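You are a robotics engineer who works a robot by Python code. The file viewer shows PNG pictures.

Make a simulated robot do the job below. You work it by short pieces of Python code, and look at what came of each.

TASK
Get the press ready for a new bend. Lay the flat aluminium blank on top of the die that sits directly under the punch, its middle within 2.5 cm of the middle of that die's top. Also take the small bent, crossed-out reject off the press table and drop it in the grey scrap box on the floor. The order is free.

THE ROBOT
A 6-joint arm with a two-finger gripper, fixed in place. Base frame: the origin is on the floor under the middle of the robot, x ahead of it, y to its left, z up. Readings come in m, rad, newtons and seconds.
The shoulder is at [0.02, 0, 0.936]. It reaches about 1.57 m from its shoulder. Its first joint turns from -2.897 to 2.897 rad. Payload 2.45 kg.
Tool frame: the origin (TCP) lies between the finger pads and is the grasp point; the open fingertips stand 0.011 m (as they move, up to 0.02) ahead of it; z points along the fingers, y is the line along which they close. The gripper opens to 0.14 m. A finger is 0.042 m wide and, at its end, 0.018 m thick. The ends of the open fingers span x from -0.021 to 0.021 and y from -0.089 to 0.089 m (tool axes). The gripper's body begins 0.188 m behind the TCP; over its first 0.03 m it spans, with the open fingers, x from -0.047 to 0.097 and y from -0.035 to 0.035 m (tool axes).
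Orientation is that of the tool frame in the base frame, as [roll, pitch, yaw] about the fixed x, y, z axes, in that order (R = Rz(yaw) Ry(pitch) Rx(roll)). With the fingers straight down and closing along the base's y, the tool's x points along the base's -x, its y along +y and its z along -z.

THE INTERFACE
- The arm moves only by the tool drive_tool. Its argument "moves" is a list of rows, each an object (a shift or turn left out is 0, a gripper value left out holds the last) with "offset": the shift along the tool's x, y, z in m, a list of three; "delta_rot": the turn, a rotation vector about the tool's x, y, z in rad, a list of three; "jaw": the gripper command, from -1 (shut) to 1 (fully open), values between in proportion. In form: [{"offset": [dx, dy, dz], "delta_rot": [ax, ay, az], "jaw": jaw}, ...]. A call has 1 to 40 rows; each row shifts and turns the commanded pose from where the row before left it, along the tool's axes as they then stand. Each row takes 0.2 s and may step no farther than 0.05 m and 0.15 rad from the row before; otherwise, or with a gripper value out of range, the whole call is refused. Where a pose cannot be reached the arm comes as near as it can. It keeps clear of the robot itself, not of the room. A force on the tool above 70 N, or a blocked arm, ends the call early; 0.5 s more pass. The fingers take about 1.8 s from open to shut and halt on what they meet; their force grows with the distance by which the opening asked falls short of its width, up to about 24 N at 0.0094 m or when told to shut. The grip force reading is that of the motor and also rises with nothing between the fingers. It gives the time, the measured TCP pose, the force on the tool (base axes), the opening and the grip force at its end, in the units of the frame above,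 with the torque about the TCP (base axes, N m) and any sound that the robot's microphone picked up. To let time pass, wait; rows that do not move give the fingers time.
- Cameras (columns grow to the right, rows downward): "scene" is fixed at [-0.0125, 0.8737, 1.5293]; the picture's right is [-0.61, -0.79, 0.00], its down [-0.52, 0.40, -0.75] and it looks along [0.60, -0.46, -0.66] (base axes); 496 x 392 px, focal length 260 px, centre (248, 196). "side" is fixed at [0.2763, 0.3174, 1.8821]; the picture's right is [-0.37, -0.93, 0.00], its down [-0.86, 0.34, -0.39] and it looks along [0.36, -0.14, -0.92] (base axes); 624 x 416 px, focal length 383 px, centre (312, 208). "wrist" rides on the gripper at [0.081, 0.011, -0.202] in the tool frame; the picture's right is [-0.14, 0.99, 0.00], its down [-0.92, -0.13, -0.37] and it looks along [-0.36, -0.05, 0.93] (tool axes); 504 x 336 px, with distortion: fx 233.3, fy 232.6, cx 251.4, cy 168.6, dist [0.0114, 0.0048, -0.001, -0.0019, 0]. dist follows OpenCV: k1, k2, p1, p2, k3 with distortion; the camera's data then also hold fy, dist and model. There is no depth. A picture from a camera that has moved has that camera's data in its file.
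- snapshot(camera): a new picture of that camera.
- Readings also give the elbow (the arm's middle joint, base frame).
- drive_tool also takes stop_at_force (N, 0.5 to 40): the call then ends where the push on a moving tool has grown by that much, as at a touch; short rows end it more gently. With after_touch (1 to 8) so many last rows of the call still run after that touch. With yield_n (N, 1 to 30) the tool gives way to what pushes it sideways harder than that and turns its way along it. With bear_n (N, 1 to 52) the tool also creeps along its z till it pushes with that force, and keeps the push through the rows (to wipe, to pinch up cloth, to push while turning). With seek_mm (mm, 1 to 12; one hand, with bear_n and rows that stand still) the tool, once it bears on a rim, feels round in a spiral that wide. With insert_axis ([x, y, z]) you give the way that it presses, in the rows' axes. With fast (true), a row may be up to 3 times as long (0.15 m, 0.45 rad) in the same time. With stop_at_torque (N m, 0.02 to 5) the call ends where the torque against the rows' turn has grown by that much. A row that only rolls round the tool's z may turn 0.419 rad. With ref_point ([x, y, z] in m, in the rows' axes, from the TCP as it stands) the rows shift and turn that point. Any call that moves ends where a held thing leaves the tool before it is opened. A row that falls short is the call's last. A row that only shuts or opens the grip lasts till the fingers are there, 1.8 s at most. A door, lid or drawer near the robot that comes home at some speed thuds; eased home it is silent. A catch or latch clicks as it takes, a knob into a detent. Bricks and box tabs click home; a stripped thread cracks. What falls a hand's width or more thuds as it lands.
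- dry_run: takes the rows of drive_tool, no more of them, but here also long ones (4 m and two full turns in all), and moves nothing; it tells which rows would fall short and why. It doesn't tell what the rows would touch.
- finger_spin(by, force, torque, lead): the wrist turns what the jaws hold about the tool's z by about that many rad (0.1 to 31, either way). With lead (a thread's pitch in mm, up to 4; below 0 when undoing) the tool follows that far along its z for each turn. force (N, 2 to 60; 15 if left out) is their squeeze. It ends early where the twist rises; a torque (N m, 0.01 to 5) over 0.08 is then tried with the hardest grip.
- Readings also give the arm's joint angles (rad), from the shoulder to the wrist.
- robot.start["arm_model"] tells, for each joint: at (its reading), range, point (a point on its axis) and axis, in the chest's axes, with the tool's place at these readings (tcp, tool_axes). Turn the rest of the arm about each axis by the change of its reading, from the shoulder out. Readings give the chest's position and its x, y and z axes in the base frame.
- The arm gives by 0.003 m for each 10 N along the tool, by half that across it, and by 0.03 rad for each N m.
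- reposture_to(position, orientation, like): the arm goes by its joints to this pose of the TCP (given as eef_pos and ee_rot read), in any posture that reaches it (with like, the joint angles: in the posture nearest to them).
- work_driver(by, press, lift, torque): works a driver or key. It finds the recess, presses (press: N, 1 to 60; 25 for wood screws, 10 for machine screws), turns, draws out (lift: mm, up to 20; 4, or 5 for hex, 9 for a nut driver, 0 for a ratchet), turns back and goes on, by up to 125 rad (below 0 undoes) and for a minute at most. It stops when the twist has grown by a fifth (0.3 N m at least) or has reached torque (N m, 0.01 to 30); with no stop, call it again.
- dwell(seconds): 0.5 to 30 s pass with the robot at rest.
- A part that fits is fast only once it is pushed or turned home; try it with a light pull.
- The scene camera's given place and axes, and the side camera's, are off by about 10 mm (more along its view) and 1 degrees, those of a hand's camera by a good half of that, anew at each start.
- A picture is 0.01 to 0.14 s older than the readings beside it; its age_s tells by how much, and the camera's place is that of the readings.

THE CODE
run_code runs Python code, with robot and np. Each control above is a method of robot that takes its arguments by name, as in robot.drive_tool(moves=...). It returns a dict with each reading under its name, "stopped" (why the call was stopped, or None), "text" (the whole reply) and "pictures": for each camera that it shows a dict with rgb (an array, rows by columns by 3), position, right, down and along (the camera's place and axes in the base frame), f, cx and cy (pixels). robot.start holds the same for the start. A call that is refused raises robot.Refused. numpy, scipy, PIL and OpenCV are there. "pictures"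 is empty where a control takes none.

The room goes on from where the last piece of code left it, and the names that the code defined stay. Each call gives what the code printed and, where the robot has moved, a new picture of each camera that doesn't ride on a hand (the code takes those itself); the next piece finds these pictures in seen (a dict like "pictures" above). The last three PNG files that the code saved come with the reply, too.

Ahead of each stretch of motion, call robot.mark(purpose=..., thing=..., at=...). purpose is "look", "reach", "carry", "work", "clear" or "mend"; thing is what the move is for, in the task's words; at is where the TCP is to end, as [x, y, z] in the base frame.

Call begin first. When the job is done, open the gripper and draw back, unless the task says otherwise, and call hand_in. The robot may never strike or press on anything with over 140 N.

Request:
begin()

```text
The code runs in /workdir/runs/start0.
time_s: 0.0
eef_pos: [0.7447, 0.069, 1.3454]
ee_rot: [3.141, 0.0, 3.141]
ft_force: [-0.1, 0.0, 0.5]
ft_torque: [0.01, 0.0, -0.01]
grip_width: 0.14
gripper_force: 0.1
joint angles: [-0.096, 0.187, 0.0, 1.377, 0.0, 1.578, 0.096]
elbow: [0.1956, 0.0162, 1.6143]
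chest position: [0.001, -0.0007, 0.9364]
chest axes: [[1.0, -0.0002, -0.0001], [0.0002, 1.0, 0.0], [0.0001, 0.0, 1.0]]
at 0 s; pictures: scene, side
```

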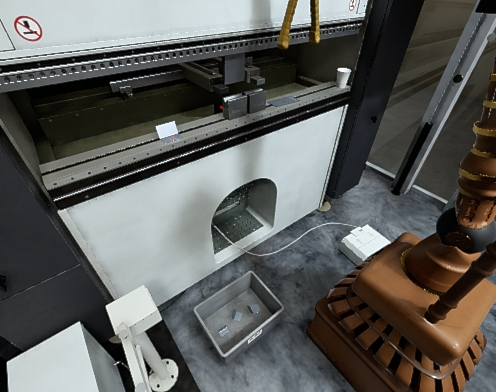

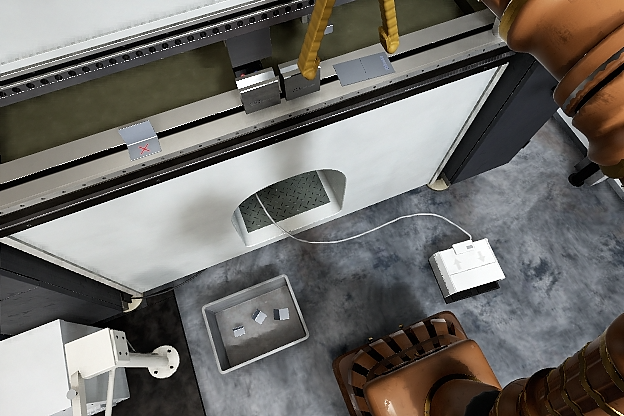

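```python
from PIL import Image
import cv2, json
print(robot.start.keys())
print(robot.start['arm_model'])
P={}
for c in ['scene','side','wrist']:
    r=robot.snapshot(camera=c)
    P[c]=r['pictures'][c]
    print(c,{k:v for k,v in P[c].items() if k!='rgb'})
def save(p,name,box=None,s=3):
    im=Image.fromarray(p['rgb'] if isinstance(p,dict) else p)
    if box: im=im.crop(box)
    im=im.resize((int(im.width*s),int(im.height*s)),Image.BICUBIC)
    im.save(name)
save(P['scene'],'scene.png',(130,20,380,170),6)
save(P['side'],'side.png',(100,0,420,180),5)
save(P['wrist'],'wrist.png',None,3)
```

```text
dict_keys(['stopped', 'text', 'time_s', 'eef_pos', 'ee_rot', 'ft_force', 'ft_torque', 'grip_width', 'gripper_force', 'joint angles', 'elbow', 'chest position', 'chest axes', 'pictures', 'arm_model'])
{'at': [-0.09582, 0.18658, 0.0, 1.37759, -0.00017, 1.57743, 0.09599], 'range': [[-2.86234, 2.86234], [-1.46608, 2.05949], [0.0, 0.0], [0.03491, 2.56563], [-2.86234, 2.86234], [-2.00713, 2.00713], [-3.00197, 3.00197]], 'point': [[0.0199, 0.0, -0.2169], [0.0199, 0.0, 0.0003], [0.0587, 0.0037, 0.2066], [0.1962, 0.0169, 0.6792], [0.3711, 0.0337, 0.7285], [0.7433, 0.0695, 0.731], [0.7433, 0.0695, 0.661]], 'axis': [[0.0001, 0.0, -1.0], [-0.0957, 0.9954, 0.0], [0.0, 0.0, 0.0], [-0.0957, 0.9954, 0.0], [0.9954, 0.0957, 0.0067], [-0.0957, 0.9954, -0.0001], [0.0, -0.0001, -1.0]], 'slides': [False, False, False, False, False, False, False], 'tcp': [0.7433, 0.0695, 0.411], 'tool_axes': [[-1.0, 0.0003, 0.0], [0.0003, 1.0, -0.0001], [0.0, -0.0001, -1.0]]}
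scene {'position': array([-0.0125,  0.8737,  1.5293]), 'right': array([-0.611 , -0.7916,  0.    ]), 'down': array([-0.5194,  0.4009, -0.7547]), 'along': array([ 0.5974, -0.4611, -0.6561]), 'f': 260.1, 'cx': 248.0, 'cy': 196.0, 'age_s': 0.065}
side {'position': array([0.2763, 0.3174, 1.8821]), 'right': array([-0.3697, -0.9291,  0.    ]), 'down': array([-0.8566,  0.3409, -0.3873]), 'along': array([ 0.3598, -0.1432, -0.922 ]), 'f': 383.2, 'cx': 312.0, 'cy': 208.0, 'age_s': 0.067}
wrist {'position': array([0.6627, 0.0807, 1.5482]), 'right': array([ 0.1376,  0.9905, -0.001 ]), 'down': array([ 0.9208, -0.1275,  0.3687]), 'along': array([ 0.3651, -0.0516, -0.9295]), 'f': 233.3, 'cx': 251.4, 'cy': 168.6, 'fy': 232.6, 'dist': array([ 0.0114,  0.0048, -0.001 , -0.0019,  0.    ]), 'model': 'radial', 'age_s': 0.048}
at 0 s; pictures: scene.png, side.png, wrist.png
```

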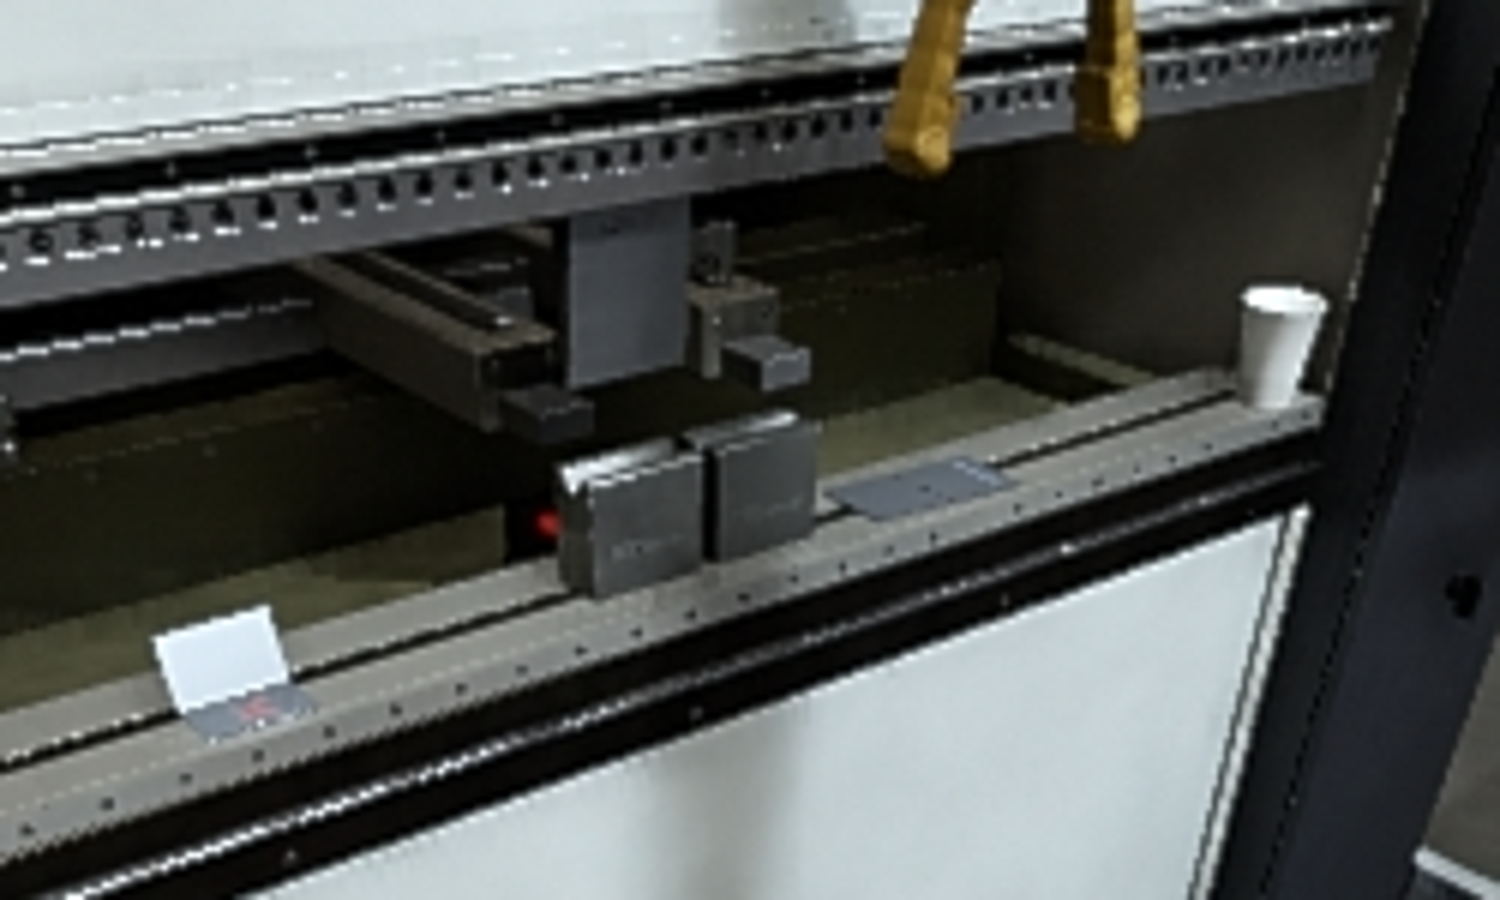

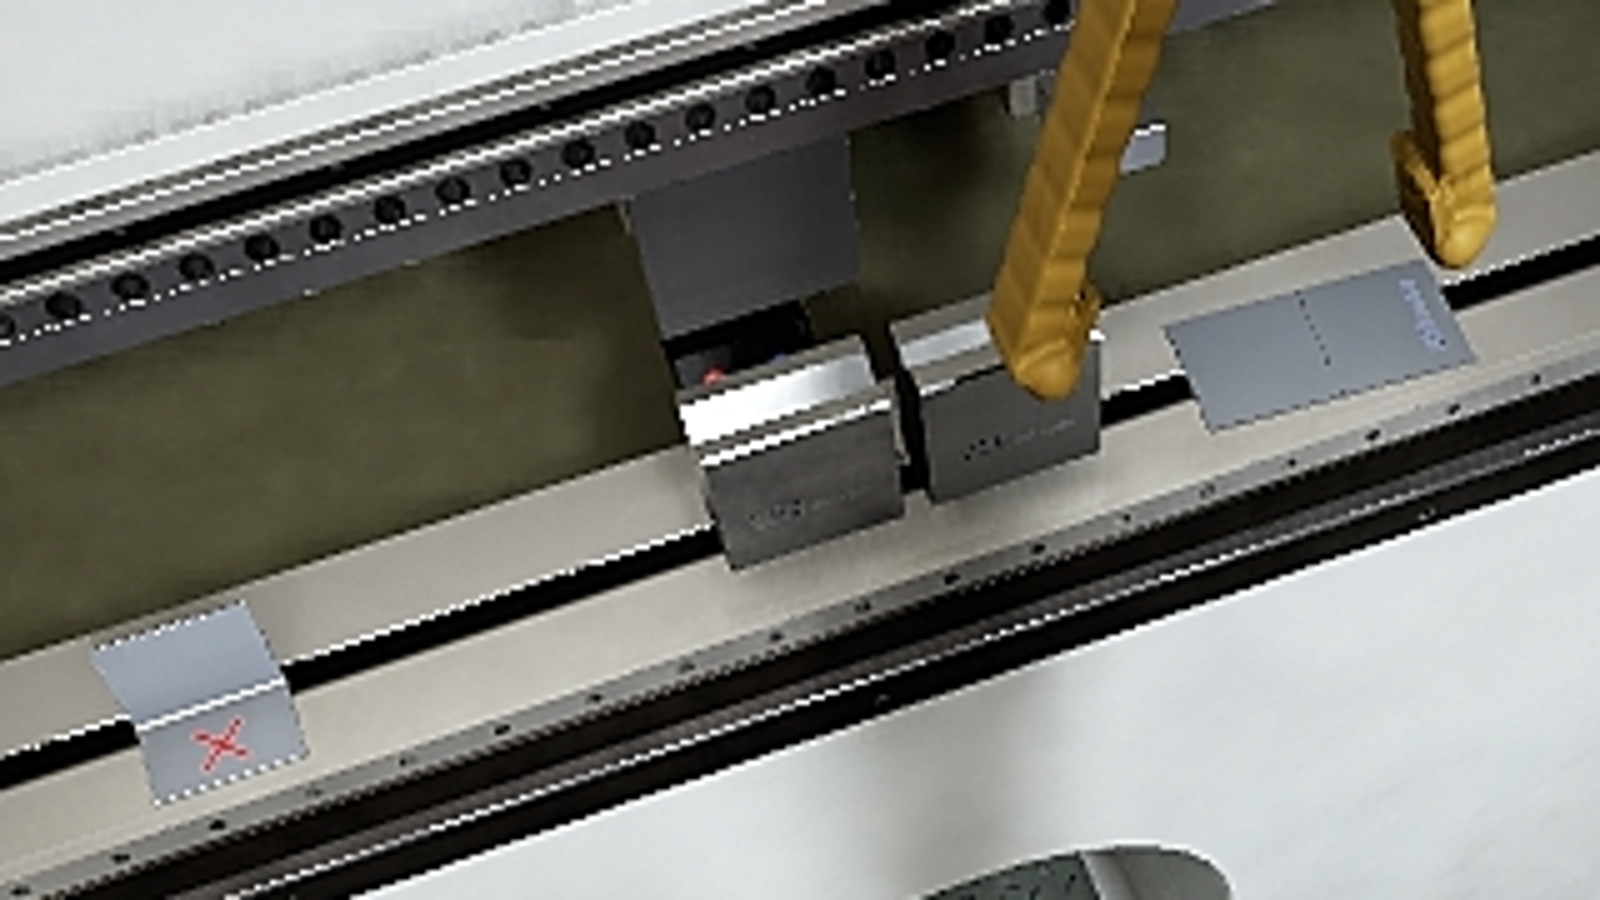

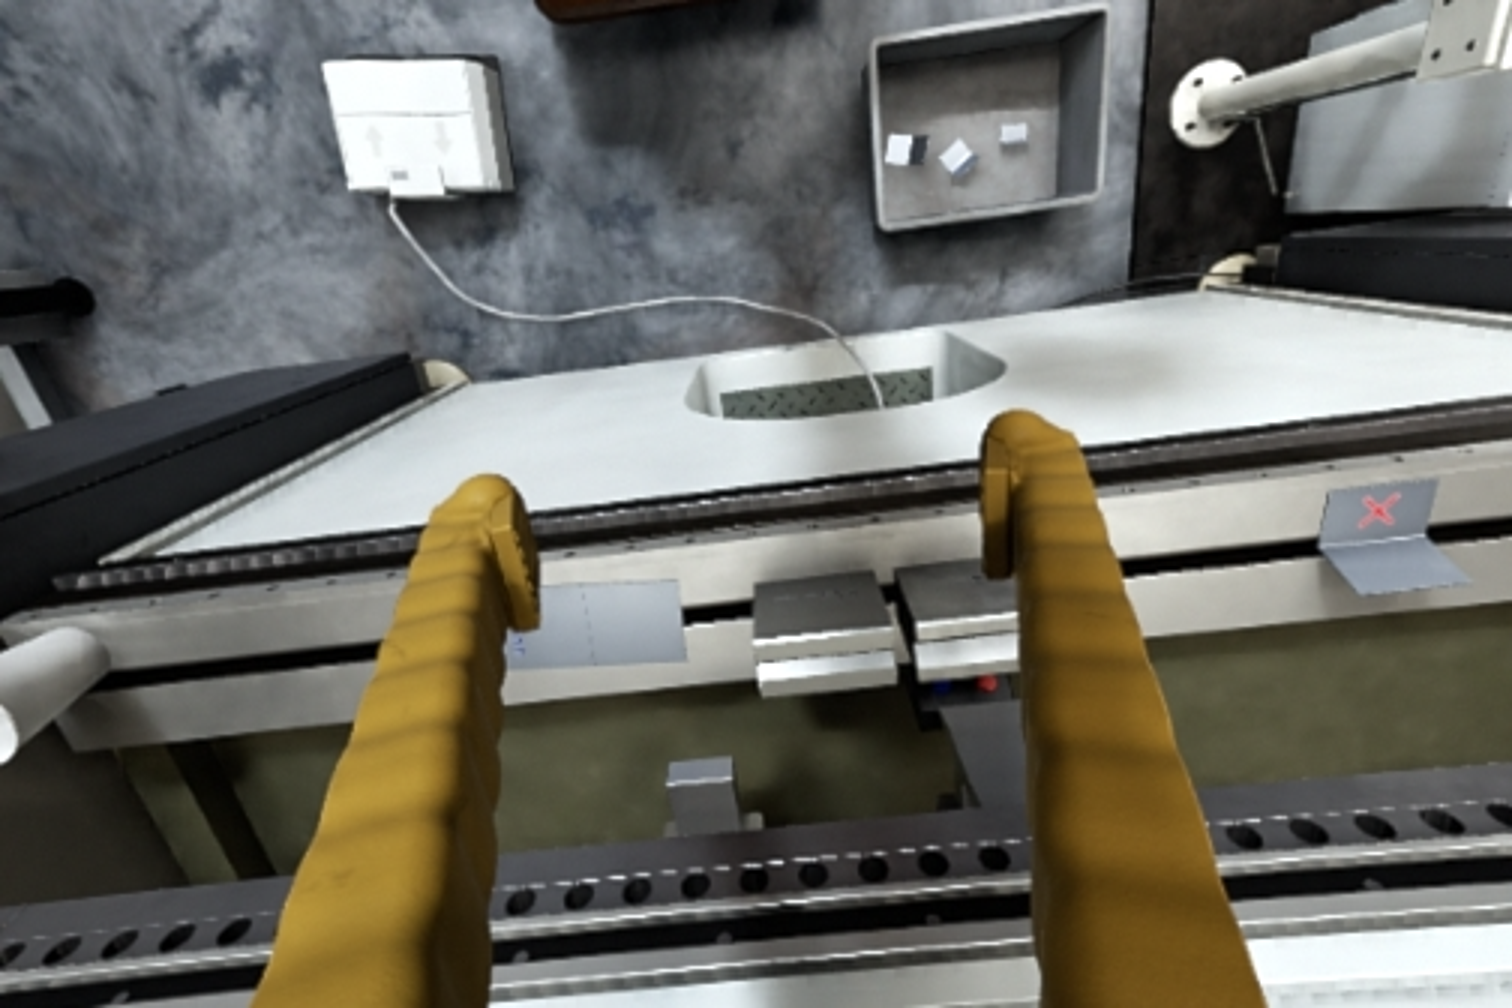

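```python
def avg(c,n=6):
    ps=[robot.snapshot(camera=c)['pictures'][c] for i in range(n)]
    p=dict(ps[-1]); p['rgb']=np.mean([q['rgb'].astype(float) for q in ps],0).round().astype(np.uint8)
    return p
P={c:avg(c) for c in ['scene','side','wrist']}
P0=dict(P)
from PIL import ImageDraw
def zoom(p,box,s=10,step=10,gamma=1.0,pts=None):
    a=p['rgb'] if isinstance(p,dict) else p
    a=(255*(a/255.)**gamma).astype(np.uint8)
    im=Image.fromarray(a).crop(box)
    im=im.resize((int(im.width*s),int(im.height*s)),Image.BICUBIC)
    d=ImageDraw.Draw(im)
    # ticks at continuous coords (pixel edge convention)
    for x in range((box[0]//step+1)*step,box[2],step):
        d.line([((x-box[0])*s,0),((x-box[0])*s,8)],fill=(255,0,255)); d.text(((x-box[0])*s+2,8),str(x),fill=(255,0,255))
    for y in range((box[1]//step+1)*step,box[3],step):
        d.line([(0,(y-box[1])*s),(8,(y-box[1])*s)],fill=(255,0,255)); d.text((10,(y-box[1])*s-4),str(y),fill=(255,0,255))
    if pts is not None:
        for u,v in pts:
            x=(u-box[0])*s;y=(v-box[1])*s
            d.ellipse([x-3,y-3,x+3,y+3],outline=(0,255,0))
    return im
zoom(P['scene'],(200,50,320,130),12,gamma=0.7).save('a.png')
zoom(P['side'],(215,15,405,125),8,gamma=0.7).save('b.png')
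zoom(P['wrist'],(160,170,360,290),8,gamma=0.7).save('c.png')
```

```text
at 0 s; pictures: a.png, b.png, c.png
```

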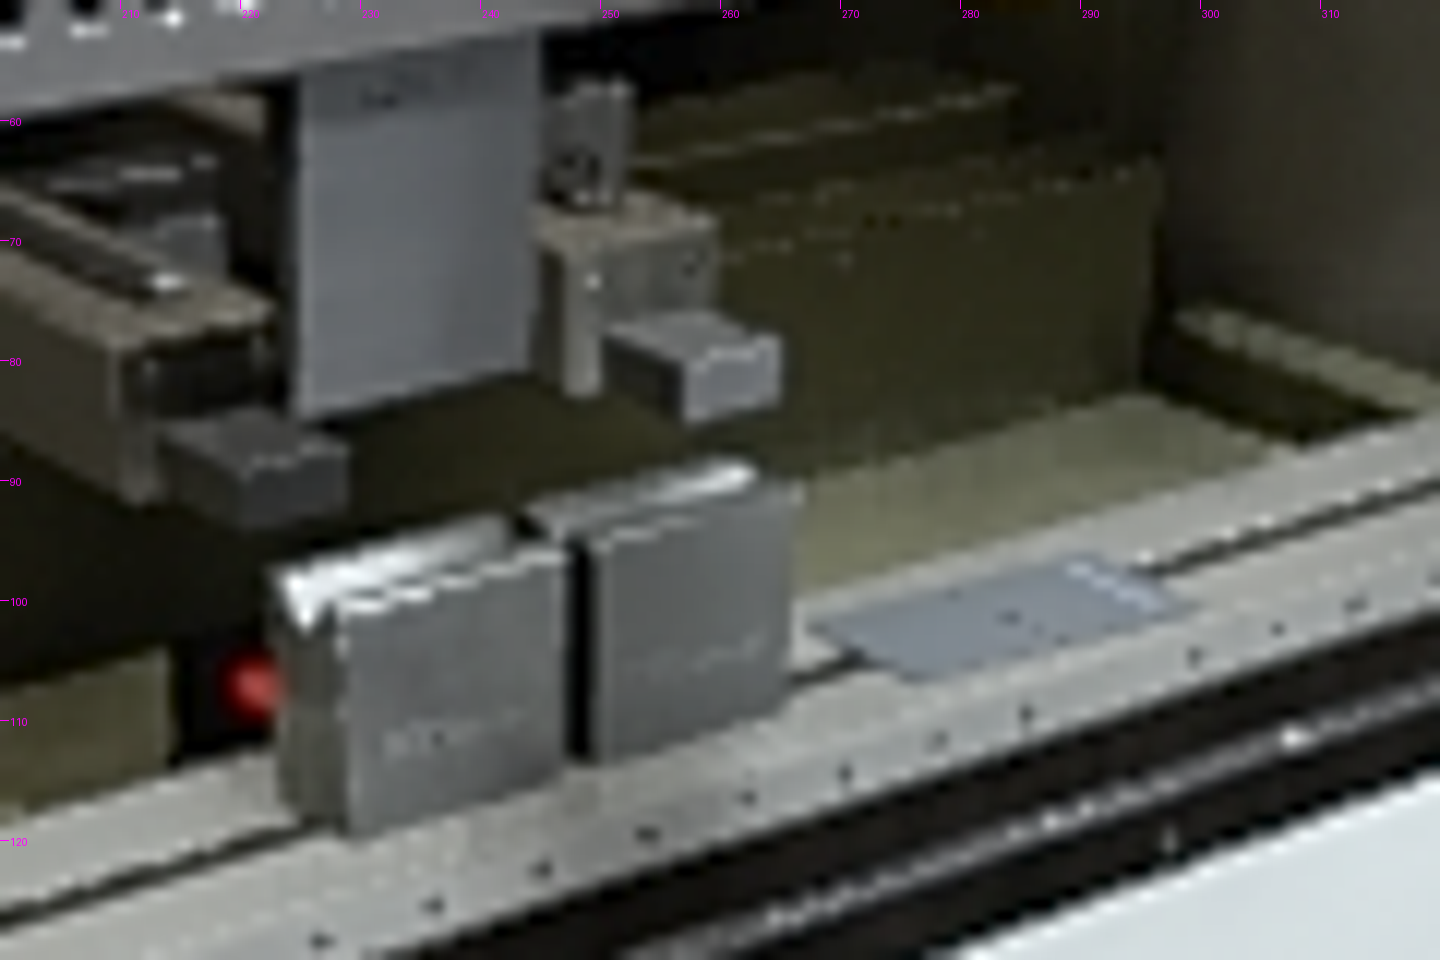

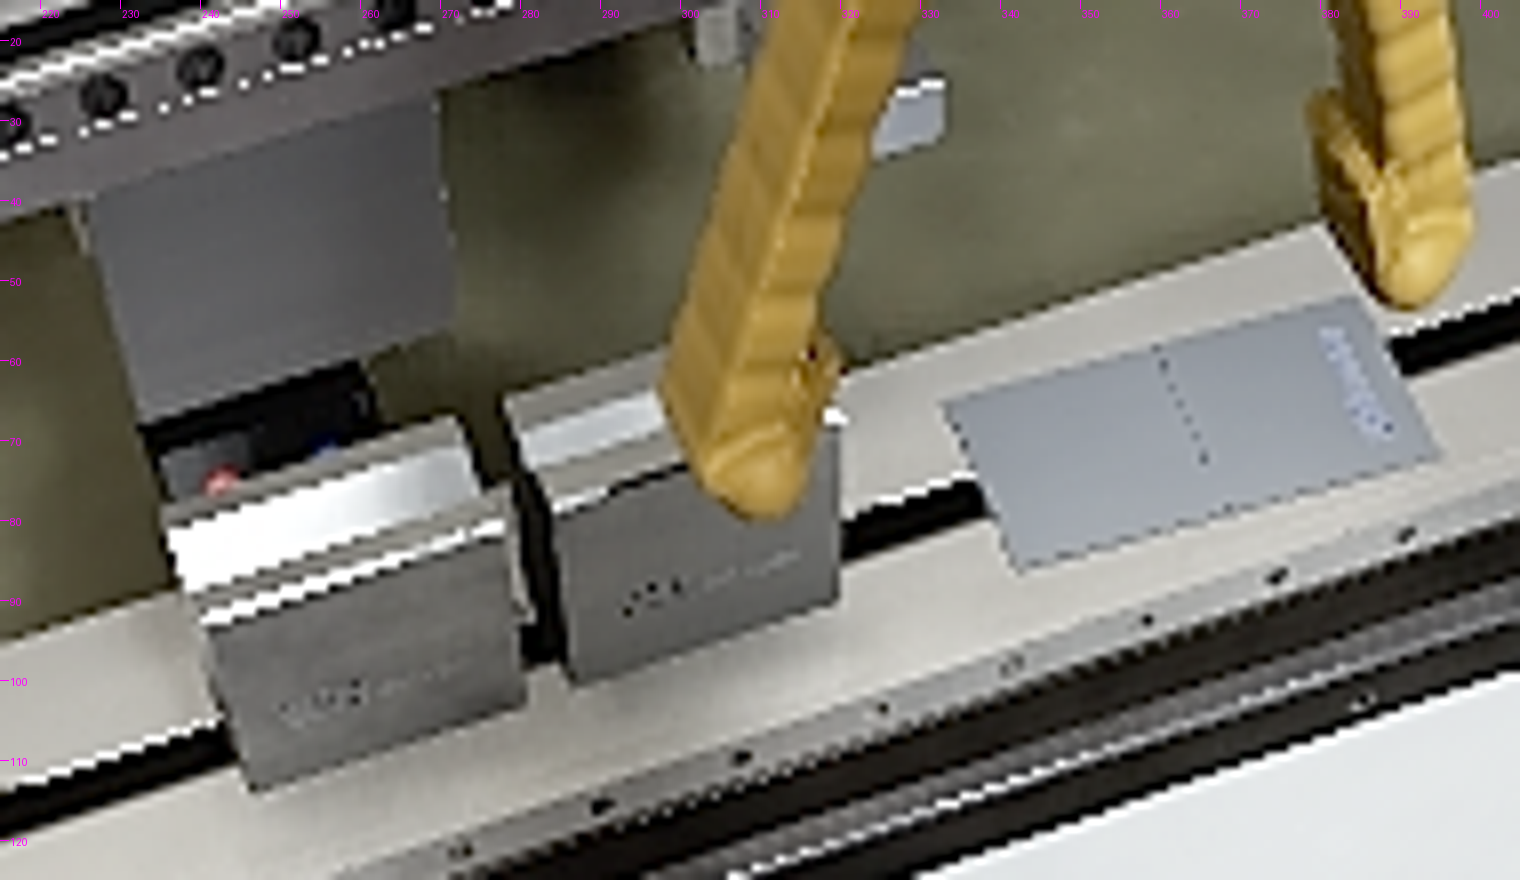

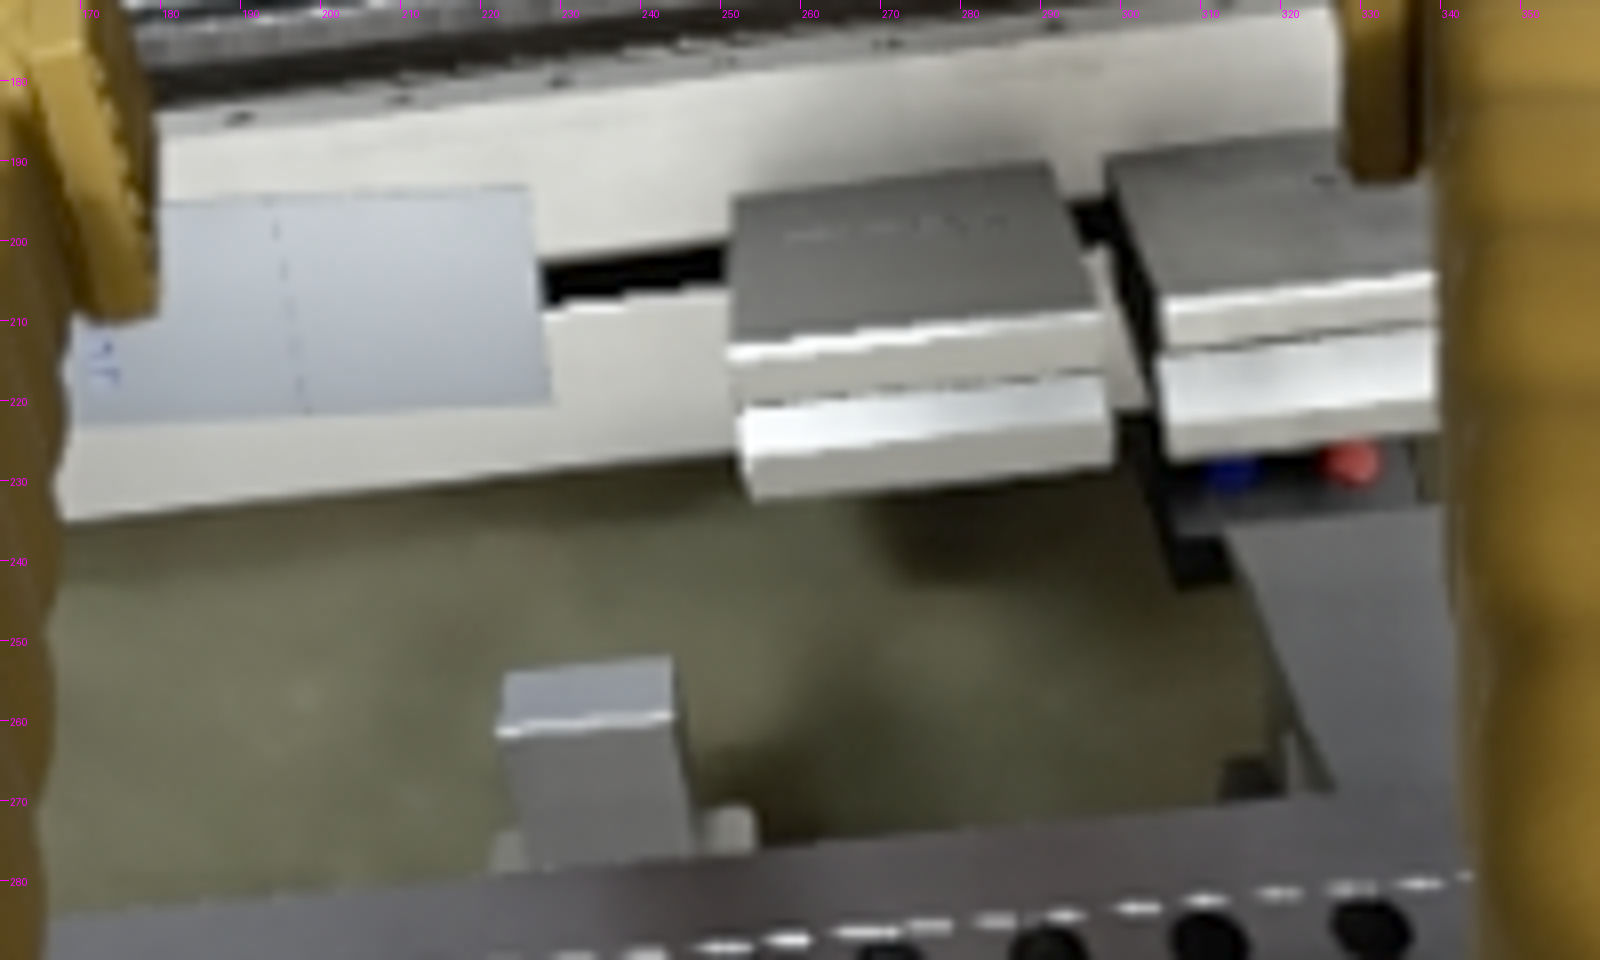

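```python
zoom(P['scene'],(140,105,200,155),18,gamma=0.8).save('a.png')
zoom(P['side'],(105,110,185,170),14,gamma=0.8).save('b.png')
zoom(P['wrist'],(424,145,504,210),14,gamma=0.8).save('c.png')
```

```text
at 0 s; pictures: a.png, b.png, c.png
```

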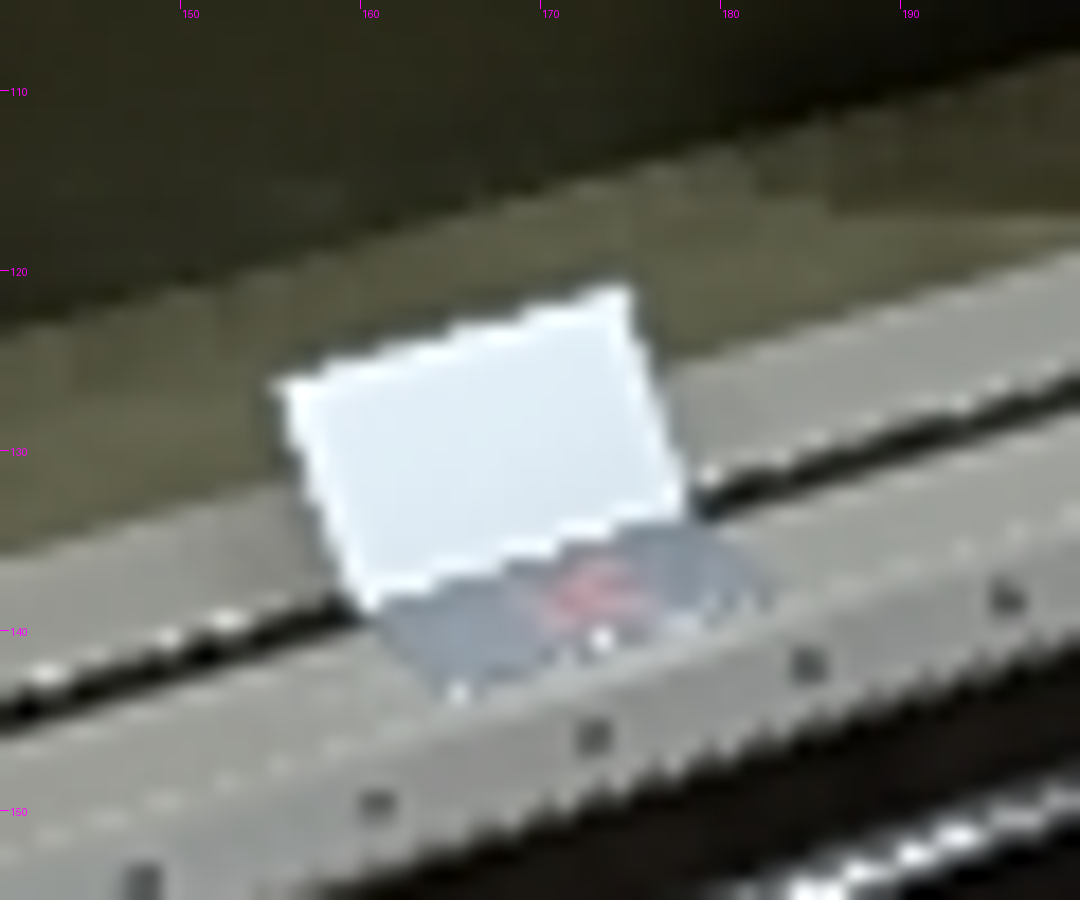

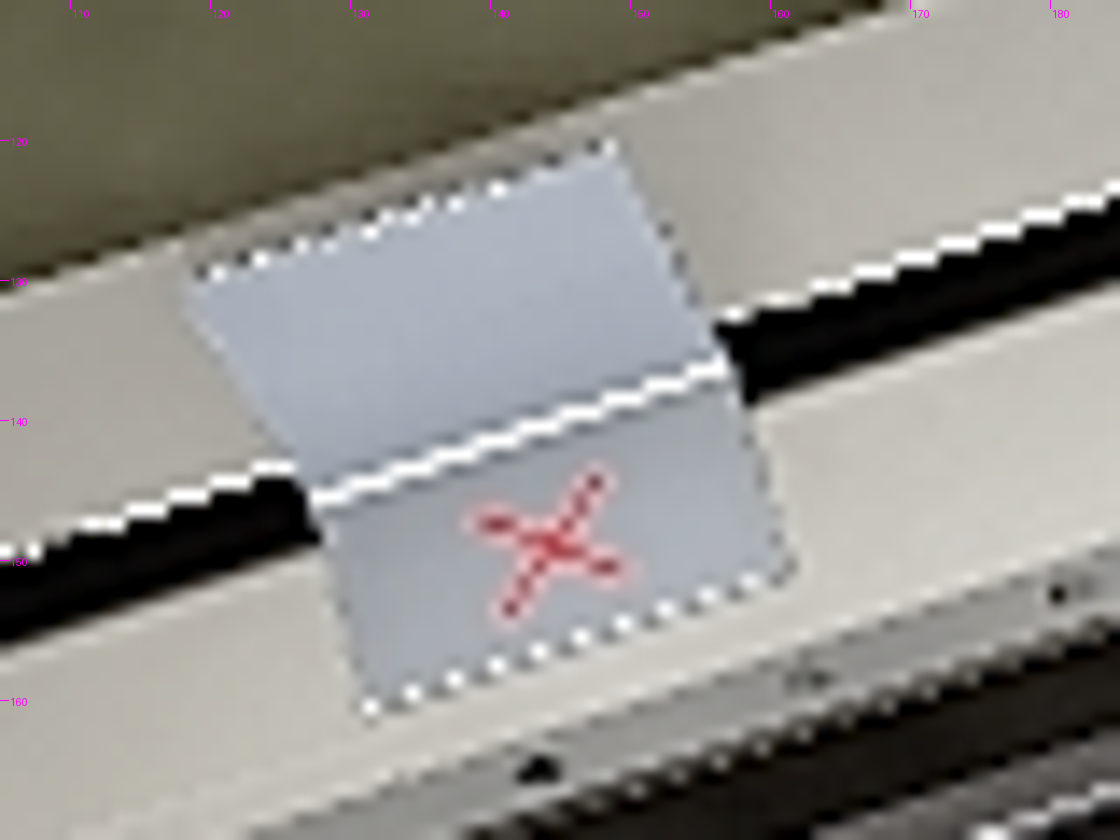

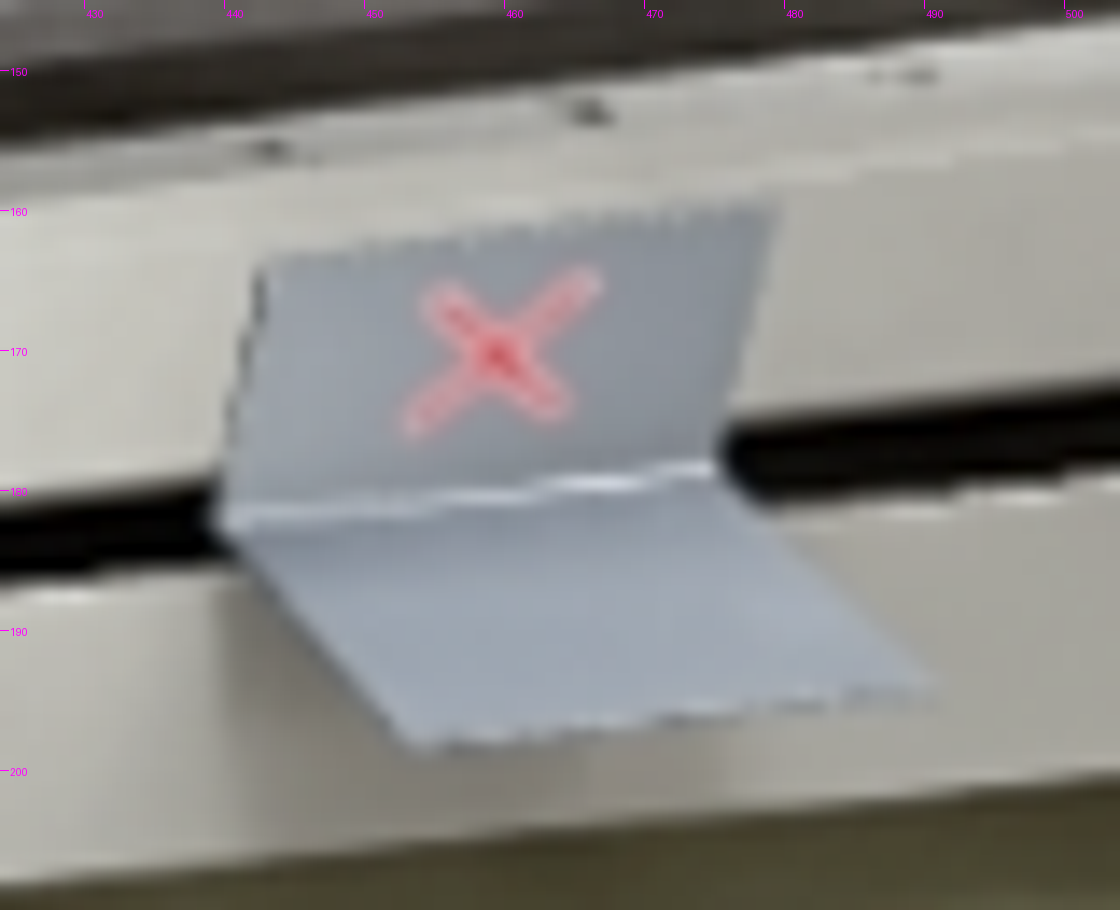

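```python
zoom(P['scene'],(180,200,400,370),6,gamma=0.8).save('a.png')
zoom(P['side'],(190,170,520,390),5,gamma=0.8).save('b.png')
zoom(P['wrist'],(90,0,430,150),5,gamma=0.8).save('c.png')
```

```text
at 0 s; pictures: a.png, b.png, c.png
```

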